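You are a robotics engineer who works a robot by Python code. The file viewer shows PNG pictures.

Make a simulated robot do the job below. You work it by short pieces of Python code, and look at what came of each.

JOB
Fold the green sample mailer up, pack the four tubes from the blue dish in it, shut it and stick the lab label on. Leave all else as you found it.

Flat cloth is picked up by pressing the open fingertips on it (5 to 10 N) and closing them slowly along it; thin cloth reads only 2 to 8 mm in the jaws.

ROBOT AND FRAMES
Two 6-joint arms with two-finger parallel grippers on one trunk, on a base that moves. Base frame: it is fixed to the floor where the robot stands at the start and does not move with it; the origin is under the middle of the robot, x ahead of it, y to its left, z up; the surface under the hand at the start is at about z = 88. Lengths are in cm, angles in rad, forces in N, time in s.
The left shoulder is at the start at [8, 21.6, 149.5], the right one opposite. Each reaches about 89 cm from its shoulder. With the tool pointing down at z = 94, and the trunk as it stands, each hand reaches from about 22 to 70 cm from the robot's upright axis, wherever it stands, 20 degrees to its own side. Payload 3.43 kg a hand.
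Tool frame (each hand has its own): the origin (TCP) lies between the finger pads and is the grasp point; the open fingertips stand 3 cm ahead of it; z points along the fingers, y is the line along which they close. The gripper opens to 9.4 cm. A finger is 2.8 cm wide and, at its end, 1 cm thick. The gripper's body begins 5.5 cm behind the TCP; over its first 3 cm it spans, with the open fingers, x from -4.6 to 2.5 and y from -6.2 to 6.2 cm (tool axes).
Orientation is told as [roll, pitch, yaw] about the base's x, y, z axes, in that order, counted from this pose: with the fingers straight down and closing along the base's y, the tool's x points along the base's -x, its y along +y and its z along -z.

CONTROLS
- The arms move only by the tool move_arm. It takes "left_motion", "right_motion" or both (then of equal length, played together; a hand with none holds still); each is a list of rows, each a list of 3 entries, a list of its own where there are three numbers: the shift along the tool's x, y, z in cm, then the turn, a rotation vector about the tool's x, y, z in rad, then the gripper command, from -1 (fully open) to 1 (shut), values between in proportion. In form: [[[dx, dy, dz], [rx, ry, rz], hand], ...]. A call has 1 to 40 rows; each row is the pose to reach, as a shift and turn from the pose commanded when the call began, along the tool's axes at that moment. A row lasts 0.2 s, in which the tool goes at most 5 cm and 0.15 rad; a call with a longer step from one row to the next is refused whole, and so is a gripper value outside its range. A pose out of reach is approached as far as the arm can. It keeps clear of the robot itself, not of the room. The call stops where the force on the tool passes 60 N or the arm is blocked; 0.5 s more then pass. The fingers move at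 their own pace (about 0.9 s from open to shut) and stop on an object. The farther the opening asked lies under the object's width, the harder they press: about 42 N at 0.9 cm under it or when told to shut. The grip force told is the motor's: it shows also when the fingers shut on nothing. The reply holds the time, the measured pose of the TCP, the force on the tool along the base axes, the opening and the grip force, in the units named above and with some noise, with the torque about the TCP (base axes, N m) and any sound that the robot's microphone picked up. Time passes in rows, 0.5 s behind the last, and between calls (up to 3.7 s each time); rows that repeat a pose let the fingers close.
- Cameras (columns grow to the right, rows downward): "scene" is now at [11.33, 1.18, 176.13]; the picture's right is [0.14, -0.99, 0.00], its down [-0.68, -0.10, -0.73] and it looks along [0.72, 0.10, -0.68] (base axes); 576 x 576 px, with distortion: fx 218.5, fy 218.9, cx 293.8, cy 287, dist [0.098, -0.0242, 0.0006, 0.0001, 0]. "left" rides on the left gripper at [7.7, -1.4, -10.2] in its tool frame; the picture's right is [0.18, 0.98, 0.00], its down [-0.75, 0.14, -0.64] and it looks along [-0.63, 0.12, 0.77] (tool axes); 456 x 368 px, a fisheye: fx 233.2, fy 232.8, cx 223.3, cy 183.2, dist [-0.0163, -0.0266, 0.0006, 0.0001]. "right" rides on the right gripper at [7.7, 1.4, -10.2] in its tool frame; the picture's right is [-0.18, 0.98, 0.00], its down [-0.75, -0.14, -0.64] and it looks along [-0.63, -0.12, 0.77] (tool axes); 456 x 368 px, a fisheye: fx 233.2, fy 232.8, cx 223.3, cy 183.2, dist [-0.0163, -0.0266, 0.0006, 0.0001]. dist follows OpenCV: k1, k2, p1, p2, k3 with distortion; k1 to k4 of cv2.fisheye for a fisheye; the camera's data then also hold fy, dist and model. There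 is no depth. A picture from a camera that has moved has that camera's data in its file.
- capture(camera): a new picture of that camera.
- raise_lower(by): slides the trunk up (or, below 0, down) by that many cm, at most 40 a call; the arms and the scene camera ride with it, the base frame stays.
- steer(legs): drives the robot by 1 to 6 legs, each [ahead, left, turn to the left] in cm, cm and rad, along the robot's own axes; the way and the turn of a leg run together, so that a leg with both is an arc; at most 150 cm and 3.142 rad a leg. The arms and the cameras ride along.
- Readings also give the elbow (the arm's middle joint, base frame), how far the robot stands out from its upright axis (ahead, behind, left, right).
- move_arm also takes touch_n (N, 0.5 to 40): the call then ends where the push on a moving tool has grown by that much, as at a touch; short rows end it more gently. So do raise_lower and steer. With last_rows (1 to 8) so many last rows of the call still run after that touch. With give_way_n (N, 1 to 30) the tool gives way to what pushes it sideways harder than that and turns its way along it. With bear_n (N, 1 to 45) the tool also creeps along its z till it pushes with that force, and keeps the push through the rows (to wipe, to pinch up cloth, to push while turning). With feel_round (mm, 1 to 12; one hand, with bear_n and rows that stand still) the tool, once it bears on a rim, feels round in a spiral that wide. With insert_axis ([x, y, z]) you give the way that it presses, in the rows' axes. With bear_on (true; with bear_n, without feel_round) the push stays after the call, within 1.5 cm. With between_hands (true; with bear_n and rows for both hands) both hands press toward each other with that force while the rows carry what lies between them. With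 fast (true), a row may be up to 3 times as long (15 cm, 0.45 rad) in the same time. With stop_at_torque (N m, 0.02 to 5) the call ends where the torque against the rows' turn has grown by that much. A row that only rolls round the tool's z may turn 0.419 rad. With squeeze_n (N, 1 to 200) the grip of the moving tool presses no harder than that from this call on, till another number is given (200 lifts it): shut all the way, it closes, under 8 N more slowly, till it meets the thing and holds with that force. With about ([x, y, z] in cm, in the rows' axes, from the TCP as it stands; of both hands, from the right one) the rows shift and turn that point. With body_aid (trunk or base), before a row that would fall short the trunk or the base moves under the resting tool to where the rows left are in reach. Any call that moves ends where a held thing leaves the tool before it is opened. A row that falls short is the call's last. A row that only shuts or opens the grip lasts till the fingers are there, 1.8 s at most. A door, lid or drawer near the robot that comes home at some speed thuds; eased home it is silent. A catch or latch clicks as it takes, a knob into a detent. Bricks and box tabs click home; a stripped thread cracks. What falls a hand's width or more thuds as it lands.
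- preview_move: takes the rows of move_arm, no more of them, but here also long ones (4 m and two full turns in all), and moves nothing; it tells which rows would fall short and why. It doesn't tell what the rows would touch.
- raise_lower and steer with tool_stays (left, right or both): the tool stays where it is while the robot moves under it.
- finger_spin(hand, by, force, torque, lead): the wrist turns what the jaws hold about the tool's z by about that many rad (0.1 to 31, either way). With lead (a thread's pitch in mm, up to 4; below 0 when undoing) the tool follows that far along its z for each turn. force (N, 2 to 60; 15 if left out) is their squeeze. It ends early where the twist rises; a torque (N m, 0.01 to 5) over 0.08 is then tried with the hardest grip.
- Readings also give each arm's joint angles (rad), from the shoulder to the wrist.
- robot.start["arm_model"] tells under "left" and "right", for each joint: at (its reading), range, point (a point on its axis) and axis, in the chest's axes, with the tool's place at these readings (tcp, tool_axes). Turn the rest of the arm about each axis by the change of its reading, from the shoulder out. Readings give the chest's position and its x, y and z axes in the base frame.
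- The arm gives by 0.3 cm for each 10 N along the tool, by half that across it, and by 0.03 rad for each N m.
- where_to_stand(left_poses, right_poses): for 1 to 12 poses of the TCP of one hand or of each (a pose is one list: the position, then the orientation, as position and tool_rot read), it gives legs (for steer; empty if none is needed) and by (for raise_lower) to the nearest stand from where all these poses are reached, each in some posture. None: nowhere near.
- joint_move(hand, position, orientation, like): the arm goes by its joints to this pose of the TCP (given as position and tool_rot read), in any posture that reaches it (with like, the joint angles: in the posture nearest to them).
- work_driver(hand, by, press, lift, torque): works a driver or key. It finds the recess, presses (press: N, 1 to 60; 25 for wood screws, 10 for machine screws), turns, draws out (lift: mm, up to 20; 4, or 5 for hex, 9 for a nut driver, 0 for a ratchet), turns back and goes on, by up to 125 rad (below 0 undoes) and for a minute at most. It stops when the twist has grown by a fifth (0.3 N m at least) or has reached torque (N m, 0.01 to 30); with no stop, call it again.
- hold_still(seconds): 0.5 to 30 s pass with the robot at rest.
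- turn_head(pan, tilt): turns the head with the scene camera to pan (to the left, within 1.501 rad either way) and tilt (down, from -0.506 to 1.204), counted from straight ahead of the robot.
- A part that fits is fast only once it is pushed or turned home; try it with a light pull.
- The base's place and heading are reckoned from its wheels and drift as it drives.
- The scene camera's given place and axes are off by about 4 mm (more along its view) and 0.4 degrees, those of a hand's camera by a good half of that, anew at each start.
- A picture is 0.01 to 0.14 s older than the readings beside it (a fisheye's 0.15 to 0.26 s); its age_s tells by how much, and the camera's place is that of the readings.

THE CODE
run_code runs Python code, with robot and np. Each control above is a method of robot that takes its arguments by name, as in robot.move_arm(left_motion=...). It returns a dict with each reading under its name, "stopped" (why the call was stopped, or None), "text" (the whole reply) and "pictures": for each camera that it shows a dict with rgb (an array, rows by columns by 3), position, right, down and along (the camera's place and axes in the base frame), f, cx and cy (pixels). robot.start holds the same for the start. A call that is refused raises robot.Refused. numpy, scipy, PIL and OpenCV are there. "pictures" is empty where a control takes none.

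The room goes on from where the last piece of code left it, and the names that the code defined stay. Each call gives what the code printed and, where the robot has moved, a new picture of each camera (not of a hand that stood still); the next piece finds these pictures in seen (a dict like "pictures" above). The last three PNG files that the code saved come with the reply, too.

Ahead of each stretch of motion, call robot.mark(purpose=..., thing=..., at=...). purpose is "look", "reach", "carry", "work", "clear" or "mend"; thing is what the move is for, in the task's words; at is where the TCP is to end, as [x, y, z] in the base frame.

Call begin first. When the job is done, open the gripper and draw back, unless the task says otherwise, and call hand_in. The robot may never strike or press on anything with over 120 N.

Request:
begin()

```text
The code runs in /workdir/runs/start0.
clock: 0.0
left_position: [36.5, 64.39, 106.35]
left_tool_rot: [0.0, 0.0, -0.001]
left_ft_force: [-0.4, 0.1, 0.1]
left_torque: [-0.01, 0.01, 0.0]
left_width: 9.38
left_grip_force: 0.0
left_joint angles: [0.984, 0.492, 0.0, 1.44, 0.0, -1.93, -0.984]
left_elbow: [19.07, 38.34, 119.23]
right_position: [62.9, -10.77, 111.4]
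right_tool_rot: [0.002, -0.001, 0.002]
right_ft_force: [-0.2, -0.5, 0.4]
right_torque: [0.04, -0.04, -0.03]
right_width: 9.41
right_grip_force: 0.0
right_joint angles: [-0.195, 0.661, 0.0, 1.304, 0.0, -1.965, 0.195]
right_elbow: [32.61, -16.79, 123.09]
trunk travel left (down, up): [-82.6, 1.4]
robot x, y, heading: [0.27, 0.16, 0.0]
stands out: [67.5, 33.2, 70.6, 30.4]
chest position: [-0.02, 0.07, 149.42]
chest axes: [[1.0, 0.0, -0.0003], [0.0, 1.0, -0.0001], [0.0003, 0.0001, 1.0]]
head pan, tilt: [0.14, 0.754]
at 0 s; pictures: scene, right, left
```

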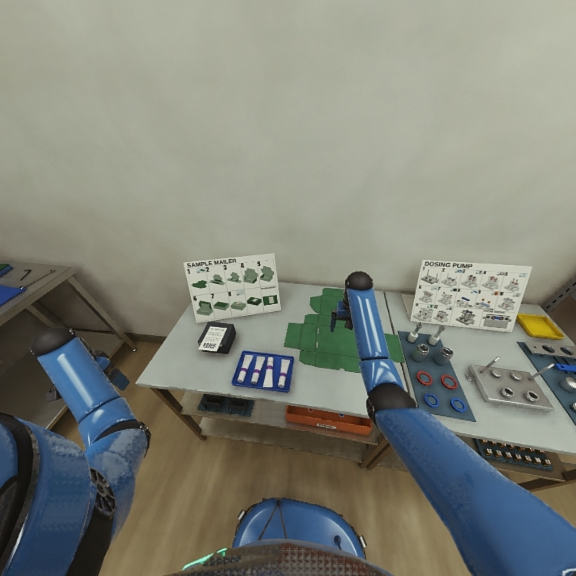

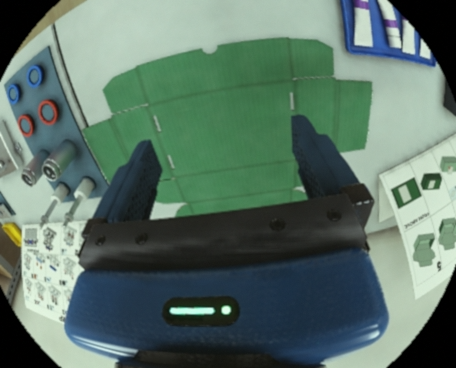

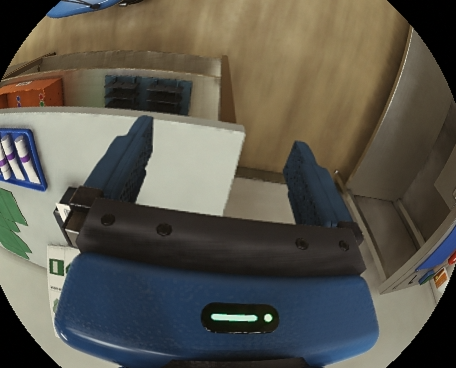

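```python
import cv2, pickle
from PIL import Image
S=robot.start
print(S.keys())
P=S['pictures']
for k,v in P.items():
    print(k,{a:(b if a!='rgb' else b.shape) for a,b in v.items()})
print(S['arm_model'])
def crop(p,box,sc,name):
    im=Image.fromarray(p['rgb']).crop(box); im=im.resize((int(im.width*sc),int(im.height*sc)),Image.BICUBIC); im.save(name)
crop(P['scene'],(175,245,295,330),9,'a.png')
crop(P['scene'],(180,270,420,410),5,'b.png')
crop(P['right'],(0,0,456,368),2.5,'c.png')
```

```text
dict_keys(['stopped', 'text', 'clock', 'left_position', 'left_tool_rot', 'left_ft_force', 'left_torque', 'left_width', 'left_grip_force', 'left_joint angles', 'left_elbow', 'right_position', 'right_tool_rot', 'right_ft_force', 'right_torque', 'right_width', 'right_grip_force', 'right_joint angles', 'right_elbow', 'trunk travel left (down, up)', 'robot x, y, heading', 'stands out', 'chest position', 'chest axes', 'head pan, tilt', 'pictures', 'arm_model'])
scene {'position': array([ 11.33,   1.18, 176.13]), 'right': array([ 1.391e-01, -9.903e-01,  1.000e-04]), 'down': array([-0.6778, -0.0952, -0.7291]), 'along': array([ 0.722 ,  0.1013, -0.6844]), 'f': 218.5, 'cx': 293.8, 'cy': 287.0, 'fy': 218.9, 'dist': array([ 0.098 , -0.0242,  0.0006,  0.0001,  0.    ]), 'model': 'radial', 'age_s': 0.042, 'rgb': (576, 576, 3)}
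right {'position': array([ 55.22,  -9.23, 121.56]), 'right': array([ 1.835e-01,  9.830e-01, -3.000e-04]), 'down': array([ 0.7527, -0.1403,  0.6432]), 'along': array([ 0.6322, -0.1182, -0.7657]), 'f': 233.2, 'cx': 223.3, 'cy': 183.2, 'fy': 232.8, 'dist': array([-0.0163, -0.0266,  0.0006,  0.0001]), 'model': 'fisheye', 'age_s': 0.24, 'rgb': (368, 456, 3)}
left {'position': array([ 28.85,  62.92, 116.58]), 'right': array([-1.840e-01,  9.829e-01,  2.000e-04]), 'down': array([0.7528, 0.1408, 0.6429]), 'along': array([ 0.6319,  0.1185, -0.766 ]), 'f': 233.2, 'cx': 223.3, 'cy': 183.2, 'fy': 232.8, 'dist': array([-0.0163, -0.0266,  0.0006,  0.0001]), 'model': 'fisheye', 'age_s': 0.168, 'rgb': (368, 456, 3)}
{'left': {'at': [0.98367, 0.49131, 0.0, 1.43955, 0.0, -1.93068, -0.98367], 'range': [[-1.8675, 1.8675], [-1.15192, 2.16421], [0.0, 0.0], [0.03491, 2.56563], [-2.86234, 2.86234], [-2.00713, 2.00713], [-3.00197, 3.00197]], 'point': [[7.96, 21.54, 10.21], [7.96, 21.54, 0.03], [10.81, 25.82, -9.56], [19.25, 38.5, -30.18], [25.24, 47.51, -30.06], [36.44, 64.33, -22.45], [36.44, 64.33, -29.45]], 'axis': [[-0.0003, -0.0001, 1.0], [0.8325, -0.554, 0.0001], [0.0, 0.0, 0.0], [0.8325, -0.554, 0.0001], [-0.5184, -0.7791, -0.3525], [0.8325, -0.554, 0.0001], [-0.0003, -0.0002, 1.0]], 'slides': [False, False, False, False, False, False, False], 'tcp': [36.44, 64.33, -42.95], 'tool_axes': [[-1.0, 0.0, -0.0003], [0.0, 1.0, 0.0002], [0.0003, 0.0002, -1.0]]}, 'right': {'at': [-0.1953, 0.66131, 0.0, 1.30411, -0.00017, -1.96542, 0.1953], 'range': [[-1.8675, 1.8675], [-1.15192, 2.16421], [0.0, 0.0], [0.03491, 2.56563], [-2.86234, 2.86234], [-2.00713, 2.00713], [-3.00197, 3.00197]], 'point': [[7.96, -21.58, 10.21], [7.96, -21.58, 0.02], [14.52, -20.28, -8.56], [32.67, -16.69, -26.3], [43.27, -14.59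, -25.81], [62.82, -10.72, -17.5], [62.82, -10.72, -24.5]], 'axis': [[0.0003, 0.0001, -1.0], [0.1941, -0.981, -0.0001], [0.0, 0.0, 0.0], [0.1941, -0.981, -0.0001], [0.9055, 0.1792, 0.3848], [0.1941, -0.981, 0.0001], [0.0004, 0.0, -1.0]], 'slides': [False, False, False, False, False, False, False], 'tcp': [62.83, -10.72, -38.0], 'tool_axes': [[-1.0, -0.0001, -0.0004], [-0.0001, 1.0, 0.0], [0.0004, 0.0, -1.0]]}}
at 0 s; pictures: a.png, b.png, c.png
```

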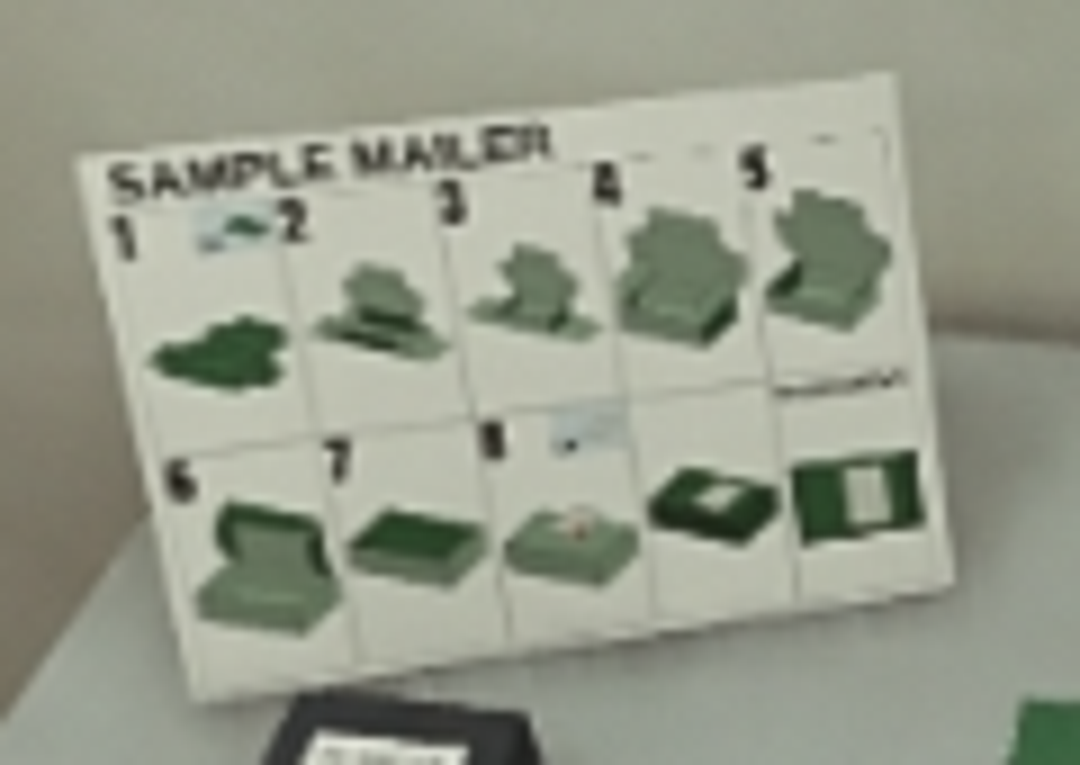

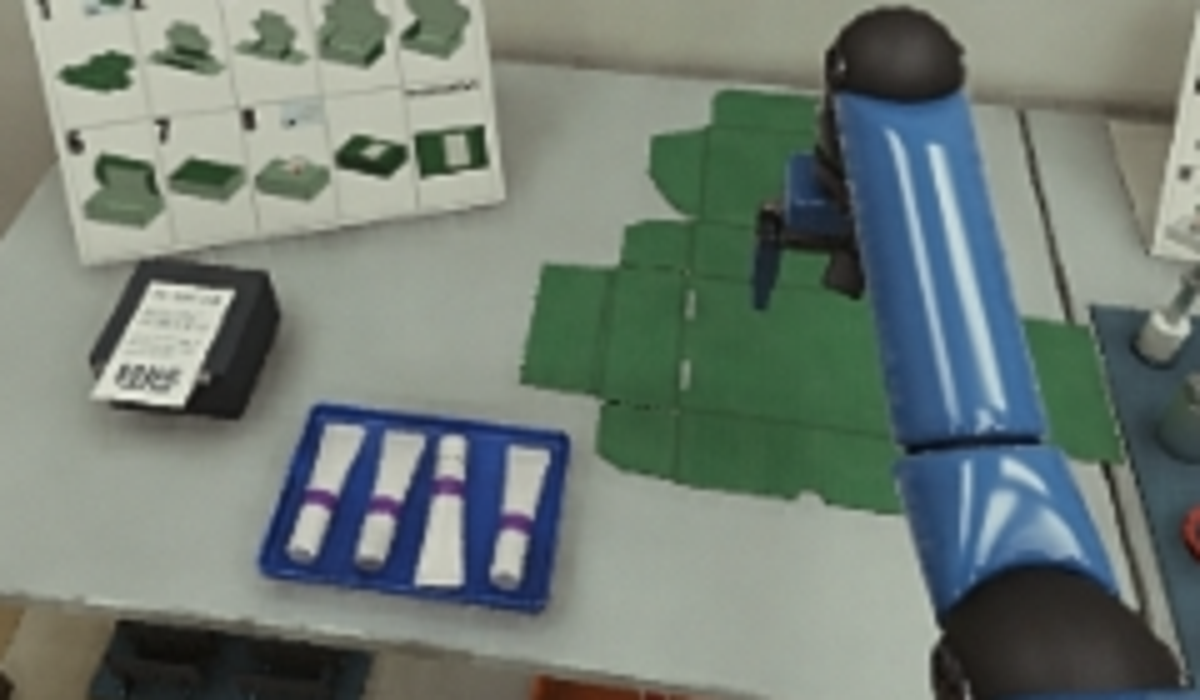

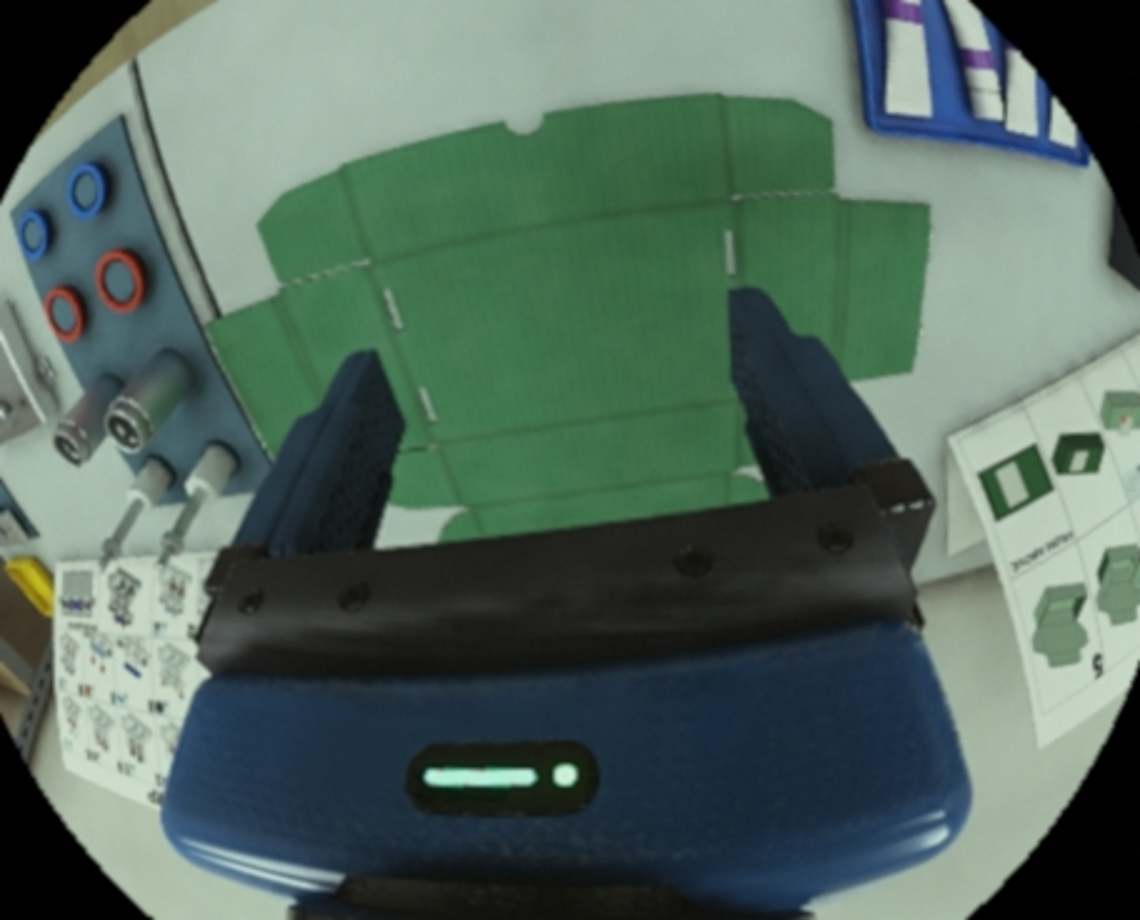

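```python
from scipy.spatial.transform import Rotation as Rot
def K(p): return np.array([[p['f'],0,p['cx']],[0,p['fy'],p['cy']],[0,0,1.]])
def Rc(p): return np.array([p['right'],p['down'],p['along']],float)
def proj(p,X):
    X=np.asarray(X,float); sh=X.shape[:-1]
    c=(X.reshape(-1,3)-p['position'])@Rc(p).T
    d=p['dist']
    if p['model']=='fisheye':
        r=np.hypot(c[:,0],c[:,1]); th=np.arctan2(r,c[:,2])
        td=th*(1+d[0]*th**2+d[1]*th**4+d[2]*th**6+d[3]*th**8)
        s=td/np.maximum(r,1e-9); u=c[:,0]*s; v=c[:,1]*s
        bad=th>1.45
    else:
        z=np.maximum(c[:,2],1e-6)
        x=c[:,0]/z;y=c[:,1]/z;r2=x*x+y*y
        k=1+d[0]*r2+d[1]*r2**2+d[4]*r2**3
        u=x*k+2*d[2]*x*y+d[3]*(r2+2*x*x); v=y*k+d[2]*(r2+2*y*y)+2*d[3]*x*y
        bad=(c[:,2]<=0)|(r2>3.6)
    o=np.stack([u*p['f']+p['cx'],v*p['fy']+p['cy']],-1); o[bad]=-1e4
    return o.reshape(sh+(2,))
def ray(p,uv):
    uv=np.asarray(uv,float).reshape(-1,1,2)
    if p['model']=='fisheye':
        xd=(uv[:,0,0]-p['cx'])/p['f']; yd=(uv[:,0,1]-p['cy'])/p['fy']; td=np.hypot(xd,yd); th=td.copy(); d=p['dist']
        for _ in range(30):
            th=td/(1+d[0]*th**2+d[1]*th**4+d[2]*th**6+d[3]*th**8)
        s=np.sin(th)/np.maximum(td,1e-9)
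        c=np.stack([xd*s,yd*s,np.cos(th)],-1)
    else:
        n=cv2.undistortPointsIter(uv,K(p),np.array(p['dist'],float),None,None,(3,100,1e-9))[:,0]
        c=np.c_[n,np.ones(len(n))]
    w=c@Rc(p); return w/np.linalg.norm(w,axis=1,keepdims=True)
def onz(p,uv,z):
    r=ray(p,uv); t=(z-p['position'][2])/r[:,2]; return p['position']+r*t[:,None]
def tri(obs):
    A=np.zeros((3,3));b=np.zeros(3)
    for p,uv in obs:
        r=ray(p,uv)[0];M=np.eye(3)-np.outer(r,r);A+=M;b+=M@p['position']
    X=np.linalg.solve(A,b); return X,[np.round(proj(p,X)-np.array(uv),1) for p,uv in obs]
def ortho(p,z,xr,yr,s=16,name=None,grid=5):
    # picture up = +x, left = +y
    xs=np.arange(xr[1],xr[0],-1/s); ys=np.arange(yr[1],yr[0],-1/s)
    G=np.stack([np.repeat(xs[:,None],len(ys),1),np.repeat(ys[None],len(xs),0),np.full((len(xs),len(ys)),z)],-1)
    uv=proj(p,G).astype(np.float32)
    im=cv2.remap(np.ascontiguousarray(p['rgb']).astype(np.uint8),uv[...,0],uv[...,1],cv2.INTER_CUBIC)
    if grid:
        for x in range(int(np.ceil(xr[0]/grid))*grid,int(xr[1])+1,grid):
            r=int(round((xr[1]-x)*s)); cv2.putText(im,str(x),(2,r-2),0,0.45,(255,255,0),1)
            for y in range(int(np.ceil(yr[0]/grid))*grid,int(yr[1])+1,grid):
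                c=int(round((yr[1]-y)*s)); cv2.drawMarker(im,(c,r),(255,0,0),cv2.MARKER_CROSS,7,1)
        for y in range(int(np.ceil(yr[0]/grid))*grid,int(yr[1])+1,grid):
            c=int(round((yr[1]-y)*s)); cv2.putText(im,str(y),(c+2,12),0,0.45,(255,255,0),1)
    if name: Image.fromarray(im).save(name)
    return im
def avg(cam,n=8):
    ps=[robot.capture(camera=cam)['pictures'][cam] for _ in range(n)]
    p=dict(ps[-1]); p['rgb']=np.clip(np.mean([q['rgb'].astype(float) for q in ps],0)+.5,0,255).astype(np.uint8); return p
sc0=avg('scene',12); r0=avg('right',12); l0=avg('left',6)
ortho(sc0,88,(35,105),(-45,50),12,'a.png')
ortho(r0,88,(40,90),(-45,25),16,'b.png')
crop(sc0,(175,245,295,330),9,'c.png')
print(robot.capture(camera='scene')['text'])
```

```text
taken
at 0 s; pictures: a.png, b.png, c.png
```

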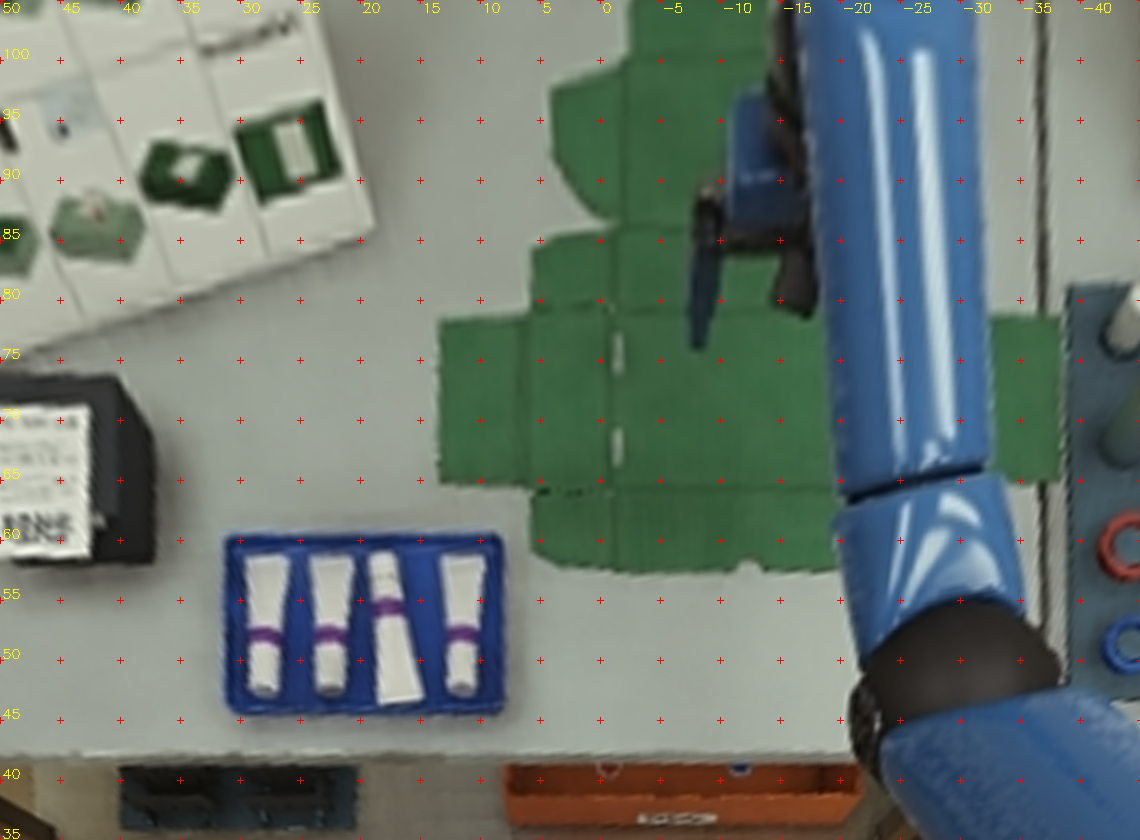

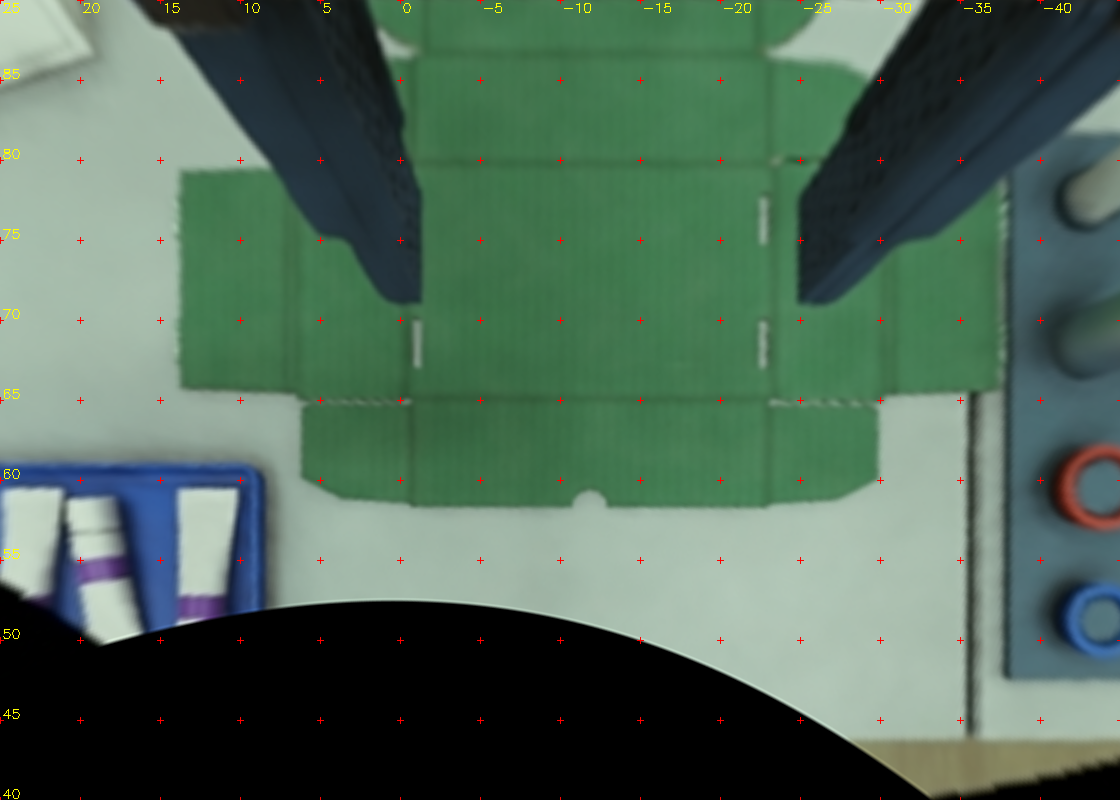

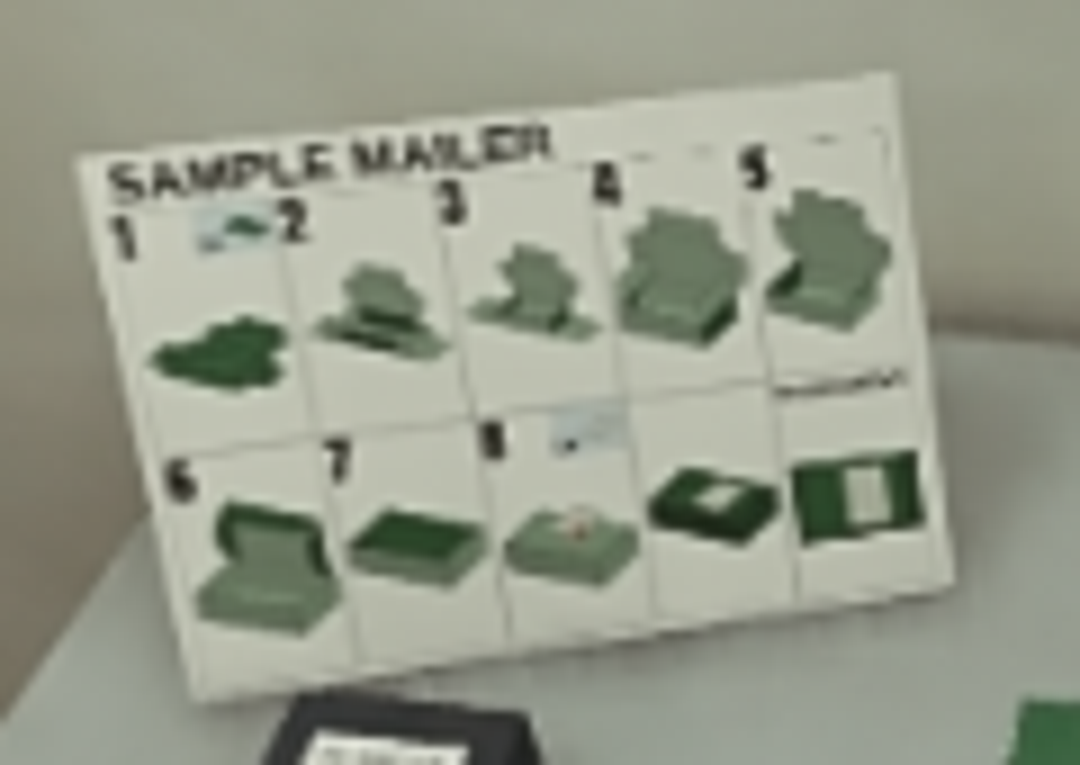

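```python
def zoom(p,box,sc,name,step=10,gain=1.0):
    im=Image.fromarray(np.clip(p['rgb']*gain,0,255).astype(np.uint8)).crop(box); im=np.array(im.resize((int(im.width*sc),int(im.height*sc)),Image.BICUBIC))
    for u in range((box[0]//step+1)*step,box[2],step):
        c=int((u-box[0]+.5)*sc); cv2.line(im,(c,0),(c,6),(255,255,0),1); cv2.putText(im,str(u),(c-10,18),0,0.4,(255,255,0),1)
    for v in range((box[1]//step+1)*step,box[3],step):
        r=int((v-box[1]+.5)*sc); cv2.line(im,(0,r),(6,r),(255,255,0),1); cv2.putText(im,str(v),(8,r+4),0,0.4,(255,255,0),1)
    Image.fromarray(im).save(name); return im
zoom(r0,(230,20,390,200),6,'a.png')
zoom(r0,(70,40,230,220),6,'b.png')
zoom(sc0,(275,280,415,380),8,'c.png')
print(onz(sc0,[(300,498)],30),onz(sc0,[(300,498)],20))
```

```text
[[ 2.35747771e+01 -2.87971833e-02  3.00000000e+01]] [[24.41271436 -0.11151786 20.        ]]
at 0 s; pictures: a.png, b.png, c.png
```

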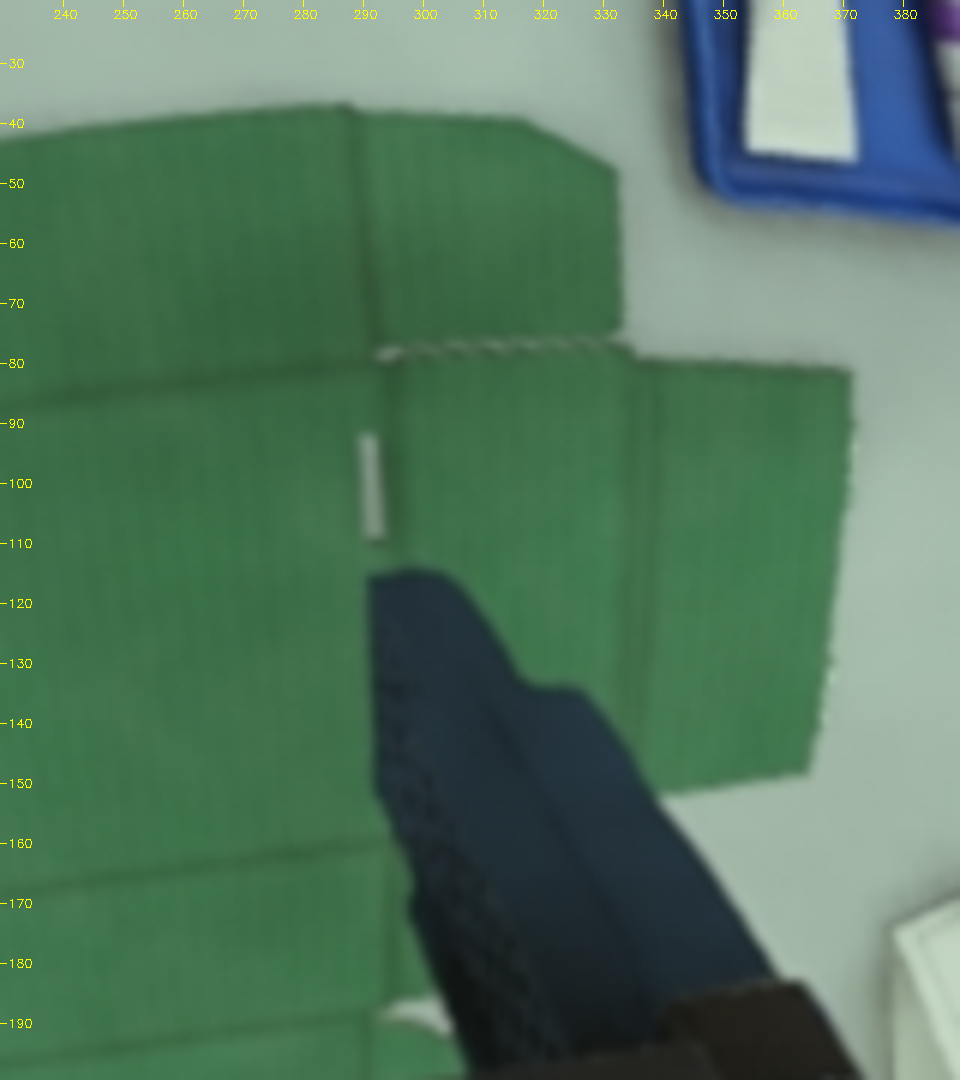

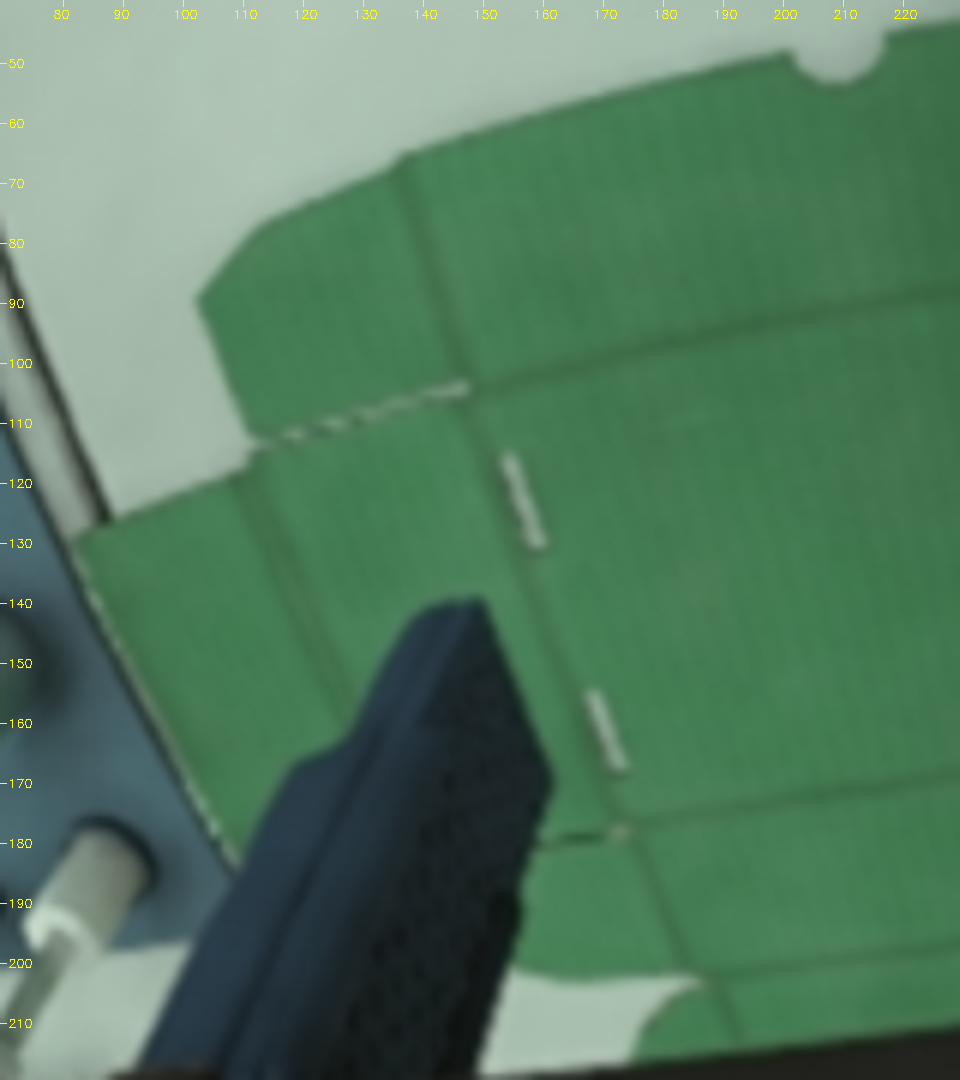

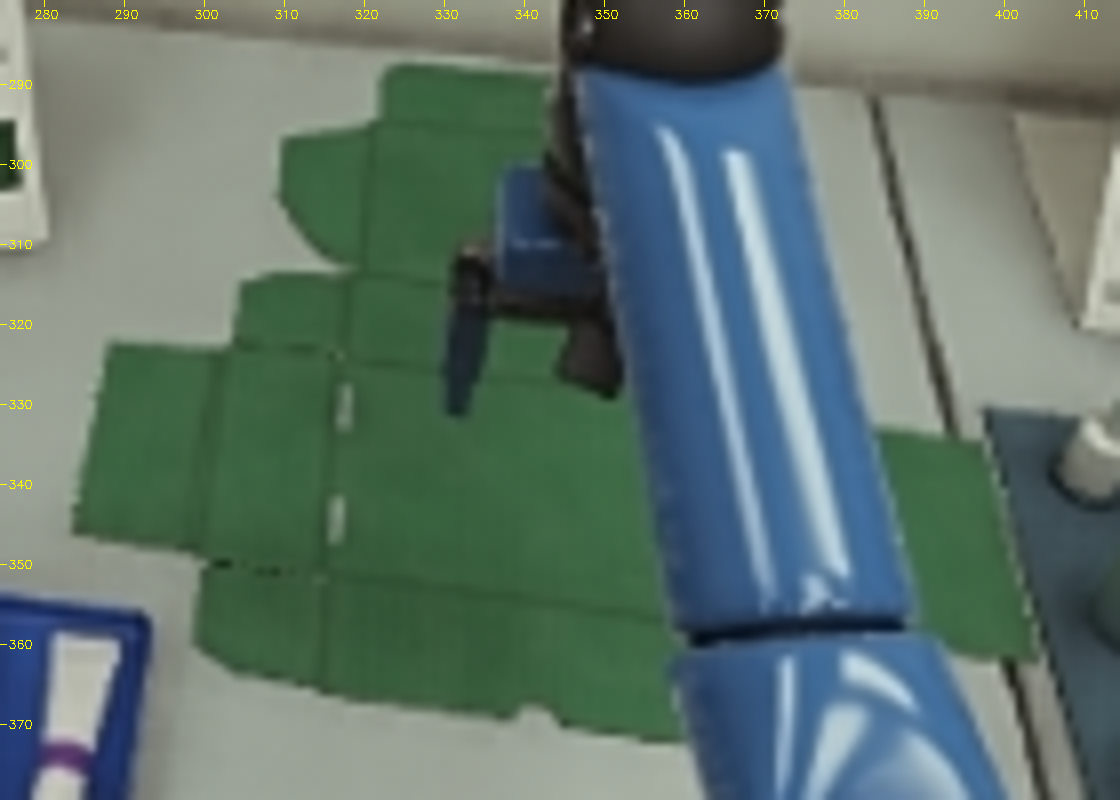

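```python
pts={'Lin near':((283.5,346.0),(371.7,81.0)),'Lin far':((287.8,322.2),(364.3,148.5)),'slot':((316.5,344.3),(291.6,100.5)),'notch':((341.2,367.5),(209,53.3)),'fw L':((314.5,366),(288.3,36.7)),'Rin near':((403.8,362.2),(81.3,129.5)),'earL':((298.7,359.7),(332.3,47.8)),'lidnotchL':((318,312.8),(293.5,188))}
for k,(a,b) in pts.items():
    X,e=tri([(sc0,a),(r0,b)]); print(k,X.round(2),e)
zoom(sc0,(185,310,305,400),9,'a.png')
zoom(l0,(0,100,120,330),5,'b.png')
zoom(r0,(360,130,456,310),6,'c.png')
```

```text
Lin near [65.41 13.64 87.77] [array([-0.2, -0.8]), array([-1.2, -2. ])]
Lin far [79.01 13.71 87.79] [array([ 0. , -0.8]), array([-0.4, -2. ])]
slot [68.31 -1.2  87.76] [array([-0.4, -0.6]), array([-1.5, -1.5])]
notch [ 59.58 -12.38  85.89] [array([-0.4, -0.1]), array([-1.2,  0.1])]
fw L [58.15 -0.81 87.19] [array([-0.8, -0.8]), array([-2.9, -1.5])]
Rin near [ 66.22 -39.05  86.03] [array([ 0.1, -0.1]), array([ 0.1, -0.2])]
earL [59.95  6.09 87.43] [array([-0.6, -0.9]), array([-2.2, -2. ])]
lidnotchL [86.5  -1.03 88.16] [array([ 0. , -0.1]), array([ 0. , -0.2])]
at 0 s; pictures: a.png, b.png, c.png
```

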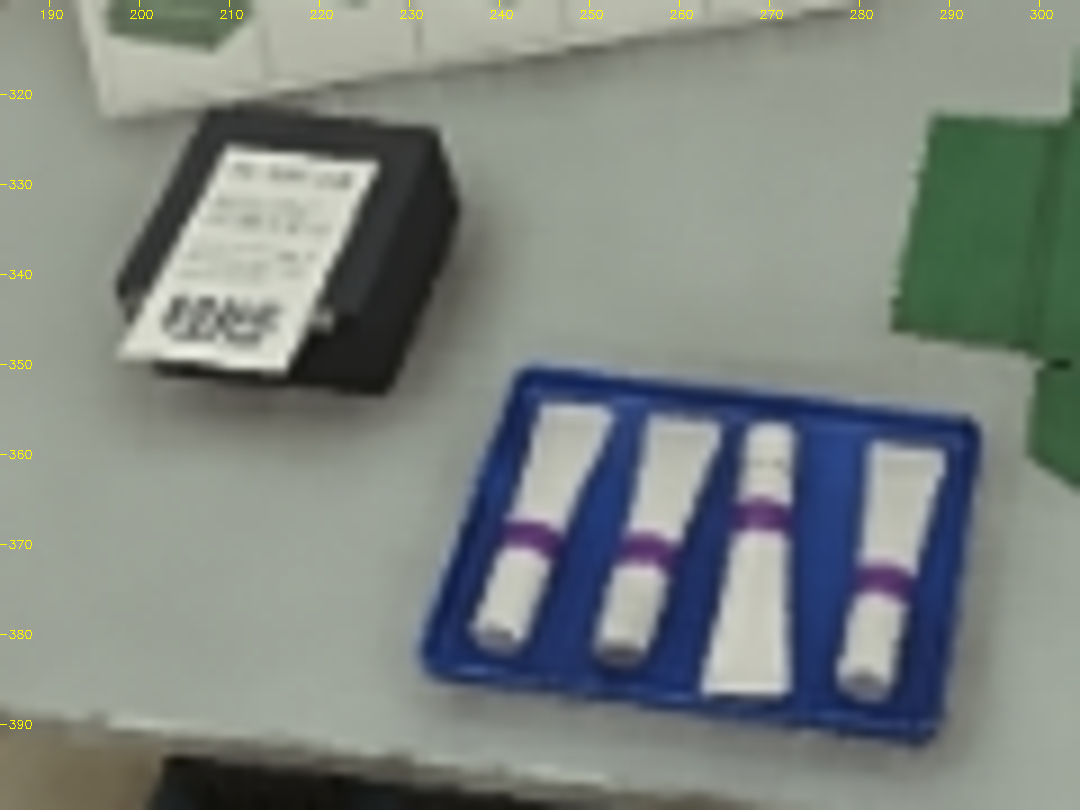

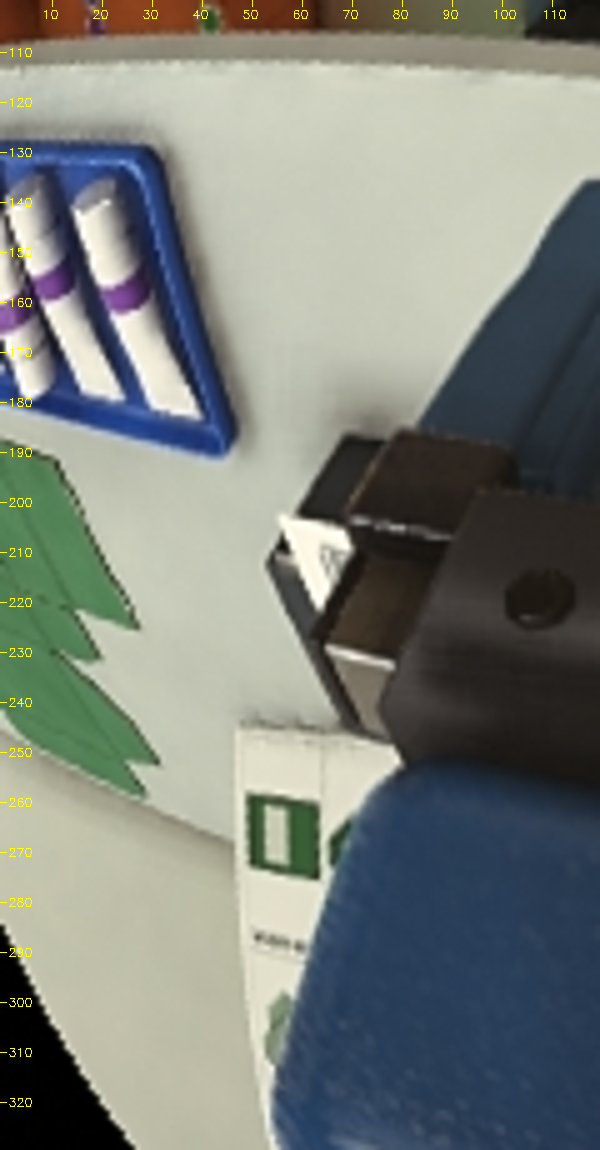

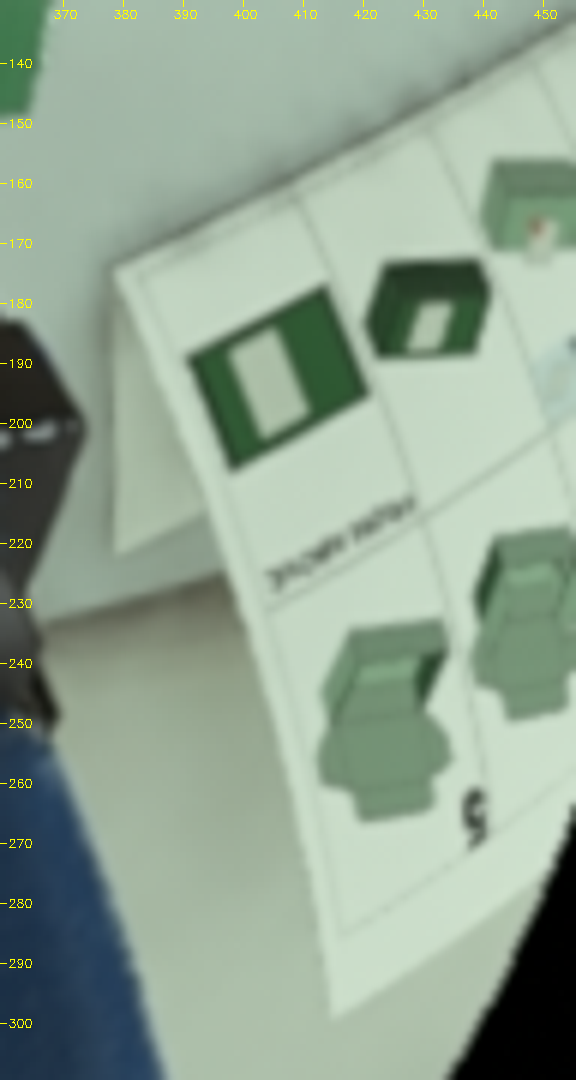

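```python
R0=np.diag([-1.,1,-1])
def rpy2R(r): return Rot.from_euler('xyz',r).as_matrix()@R0
def R2rpy(R): return Rot.from_matrix(R@R0.T).as_euler('xyz')
ST=dict(S)
def pose(h,s=None):
    s=s or ST; return np.array(s[h+'_position'],float),rpy2R(s[h+'_tool_rot'])
p,R=pose('right')
def drawpts(pic,segs,sc=3,name=None,col=(255,0,0),im=None,box=None):
    if box is None: box=(0,0,pic['rgb'].shape[1],pic['rgb'].shape[0])
    if im is None:
        a=Image.fromarray(pic['rgb']).crop(box); im=np.array(a.resize((int(a.width*sc),int(a.height*sc)),Image.BICUBIC))
    for s in segs:
        s=np.asarray(s,float); L=np.concatenate([np.linspace(s[i],s[i+1],10) for i in range(len(s)-1)])
        uv=proj(pic,L); ok=uv[:,0]>-5000; uv=(uv-np.array(box[:2])+.5)*sc-.5
        for i in range(len(uv)-1):
            if ok[i] and ok[i+1]: cv2.line(im,tuple((uv[i]*16).astype(int).tolist()),tuple((uv[i+1]*16).astype(int).tolist()),col,1,cv2.LINE_AA,4)
    if name: Image.fromarray(im).save(name)
    return im
segs=[]
for sg in (1,-1):
    segs.append([[1.4,sg*4.7,-5.5],[1.4,sg*4.7,3],[-1.4,sg*4.7,3],[-1.4,sg*4.7,-5.5]])
    segs.append([[1.4,sg*4.7,3],[1.4,sg*5.7,3],[1.4,sg*5.7,-5.5]])
segs.append([[2.5,-6.2,-5.5],[2.5,6.2,-5.5],[2.5,6.2,-8.5],[2.5,-6.2,-8.5],[2.5,-6.2,-5.5]])
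drawpts(r0,[p+np.array(s)@R.T for s in segs],2.6,'a.png')
zoom(sc0,(130,360,450,576),3.6,'b.png',20)
zoom(sc0,(20,310,170,480),6,'c.png',20)
for uv in [(236,530),(365,540),(300,497),(250,505)]: print(uv,[onz(sc0,[uv],z).round(1) for z in (0,15,30)])
```

```text
(236, 530) [array([[10.3, 31.4,  0. ]]), array([[10.4, 28.9, 15. ]]), array([[10.5, 26.3, 30. ]])]
(365, 540) [array([[ 16.4, -34.7,   0. ]]), array([[ 16. , -31.6,  15. ]]), array([[ 15.6, -28.6,  30. ]])]
(300, 497) [array([[26.5, -0.2,  0. ]]), array([[25.2, -0.1, 15. ]]), array([[23.9,  0. , 30. ]])]
(250, 505) [array([[19.8, 26.8,  0. ]]), array([[19. , 24.6, 15. ]]), array([[18.3, 22.5, 30. ]])]
at 0 s; pictures: a.png, b.png, c.png
```

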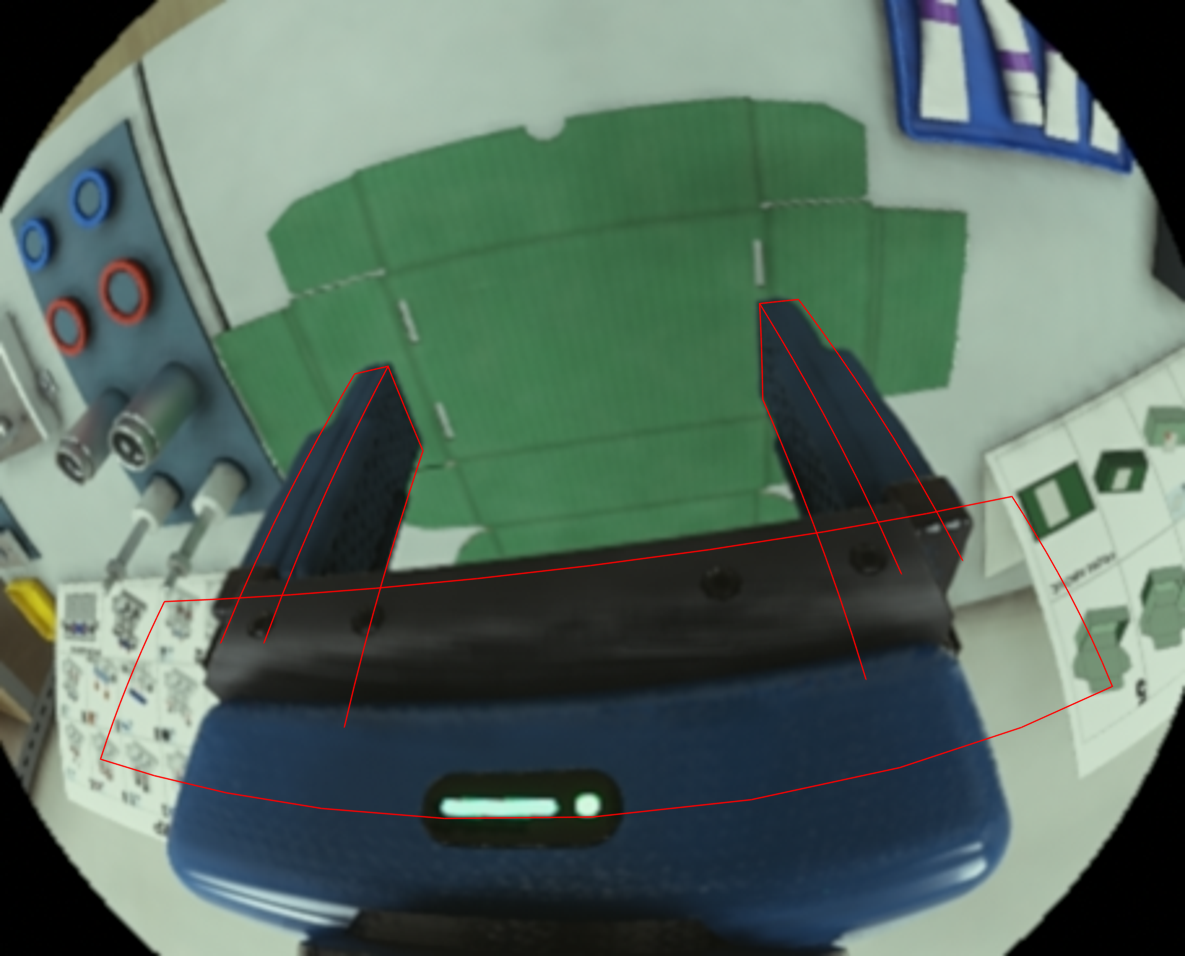

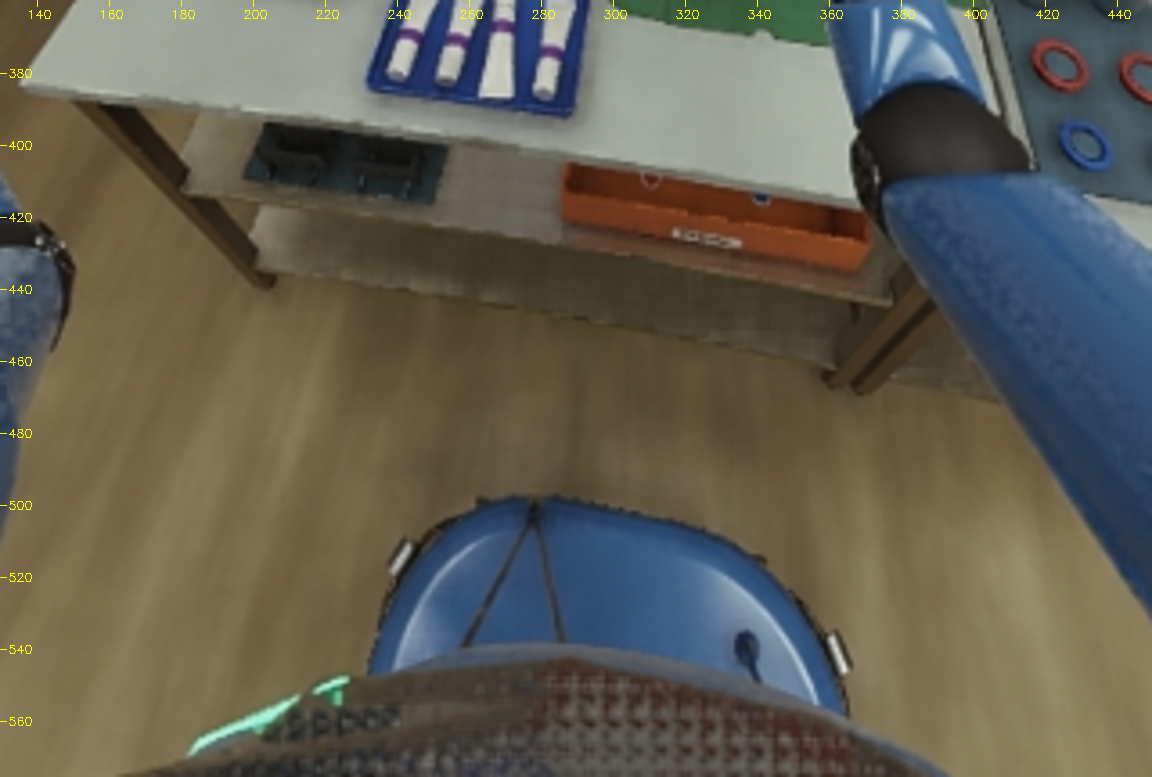

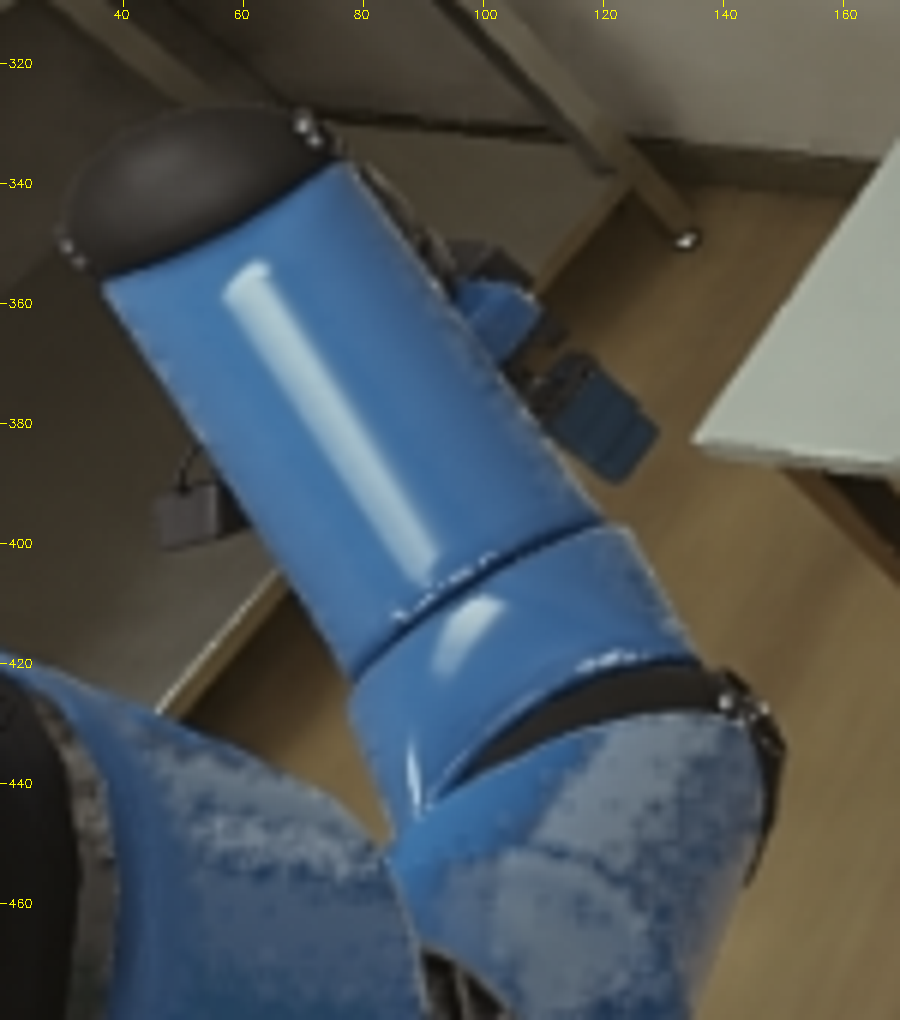

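```python
print(onz(sc0,[(204,439),(361,467),(371,468)],0).round(1), onz(sc0,[(300,447)],12).round(1))
from scipy.optimize import least_squares
AM=S['arm_model']; JI=[0,1,3,4,5,6]
def fk(h,q,allpts=False):
    m=AM[h]; Rr=np.eye(3); t=np.zeros(3); P_=[]
    for i in range(7):
        pt=np.array(m['point'][i]); P_.append(Rr@pt+t)
        if i==2: continue
        ax=np.array(m['axis'][i]); ax=ax/np.linalg.norm(ax)
        Ri=Rot.from_rotvec(ax*(q[i]-m['at'][i])).as_matrix()
        t=Rr@(pt-Ri@pt)+t; Rr=Rr@Ri
    p=Rr@np.array(m['tcp'])+t; R=Rr@np.array(m['tool_axes']).T
    return (p,R,np.array(P_)) if allpts else (p,R)
def ik(h,p,R,q0,chest):
    rg=np.array(AM[h]['range'])[JI]
    def full(x): q=np.zeros(7); q[JI]=x; return q
    def f(x):
        a,b=fk(h,full(x)); return np.r_[a+chest-p,20*Rot.from_matrix(b@R.T).as_rotvec()]
    x0=np.clip(np.array(q0)[JI],rg[:,0]+1e-3,rg[:,1]-1e-3)
    r=least_squares(f,x0,bounds=(rg[:,0],rg[:,1]),xtol=1e-6,ftol=1e-6)
    q=full(r.x); return q,np.linalg.norm(r.fun),np.min(np.minimum(r.x-rg[:,0],rg[:,1]-r.x))
def rot(ax,deg): return Rot.from_euler(ax,deg,degrees=True).as_matrix()
def TR(yaw,fwd=0,left=0):
    # tool: yaw about z, then the fingers point 'fwd' deg toward +x and 'left' deg toward +y
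    return rot('x',left)@rot('y',-fwd)@rot('z',yaw)@R0
print(TR(0,30)[:,2],TR(0,0,30)[:,2],TR(90)[:,0])
for h in ('left','right'):
    p,R=pose(h); a,b=fk(h,ST[h+'_joint angles']); print(a+ST['chest position']-p)
ortho(r0,88.3,(55,90),(-40,16),22,'a.png',1*5)
ortho(sc0,88.3,(75,112),(-25,12),24,'b.png')
```

```text
[[ 44.5  65.5   0. ]
 [ 44.5 -35.5   0. ]
 [ 45.  -41.4   0. ]] [[45.8  2.2 12. ]]
[ 0.5        0.        -0.8660254] [ 0.         0.5       -0.8660254] [-2.22044605e-16 -1.00000000e+00  0.00000000e+00]
[-0.06681669  0.06046143  0.16946194]
[-0.09175249  0.10583707 -0.00071759]
at 0 s; pictures: a.png, b.png
```

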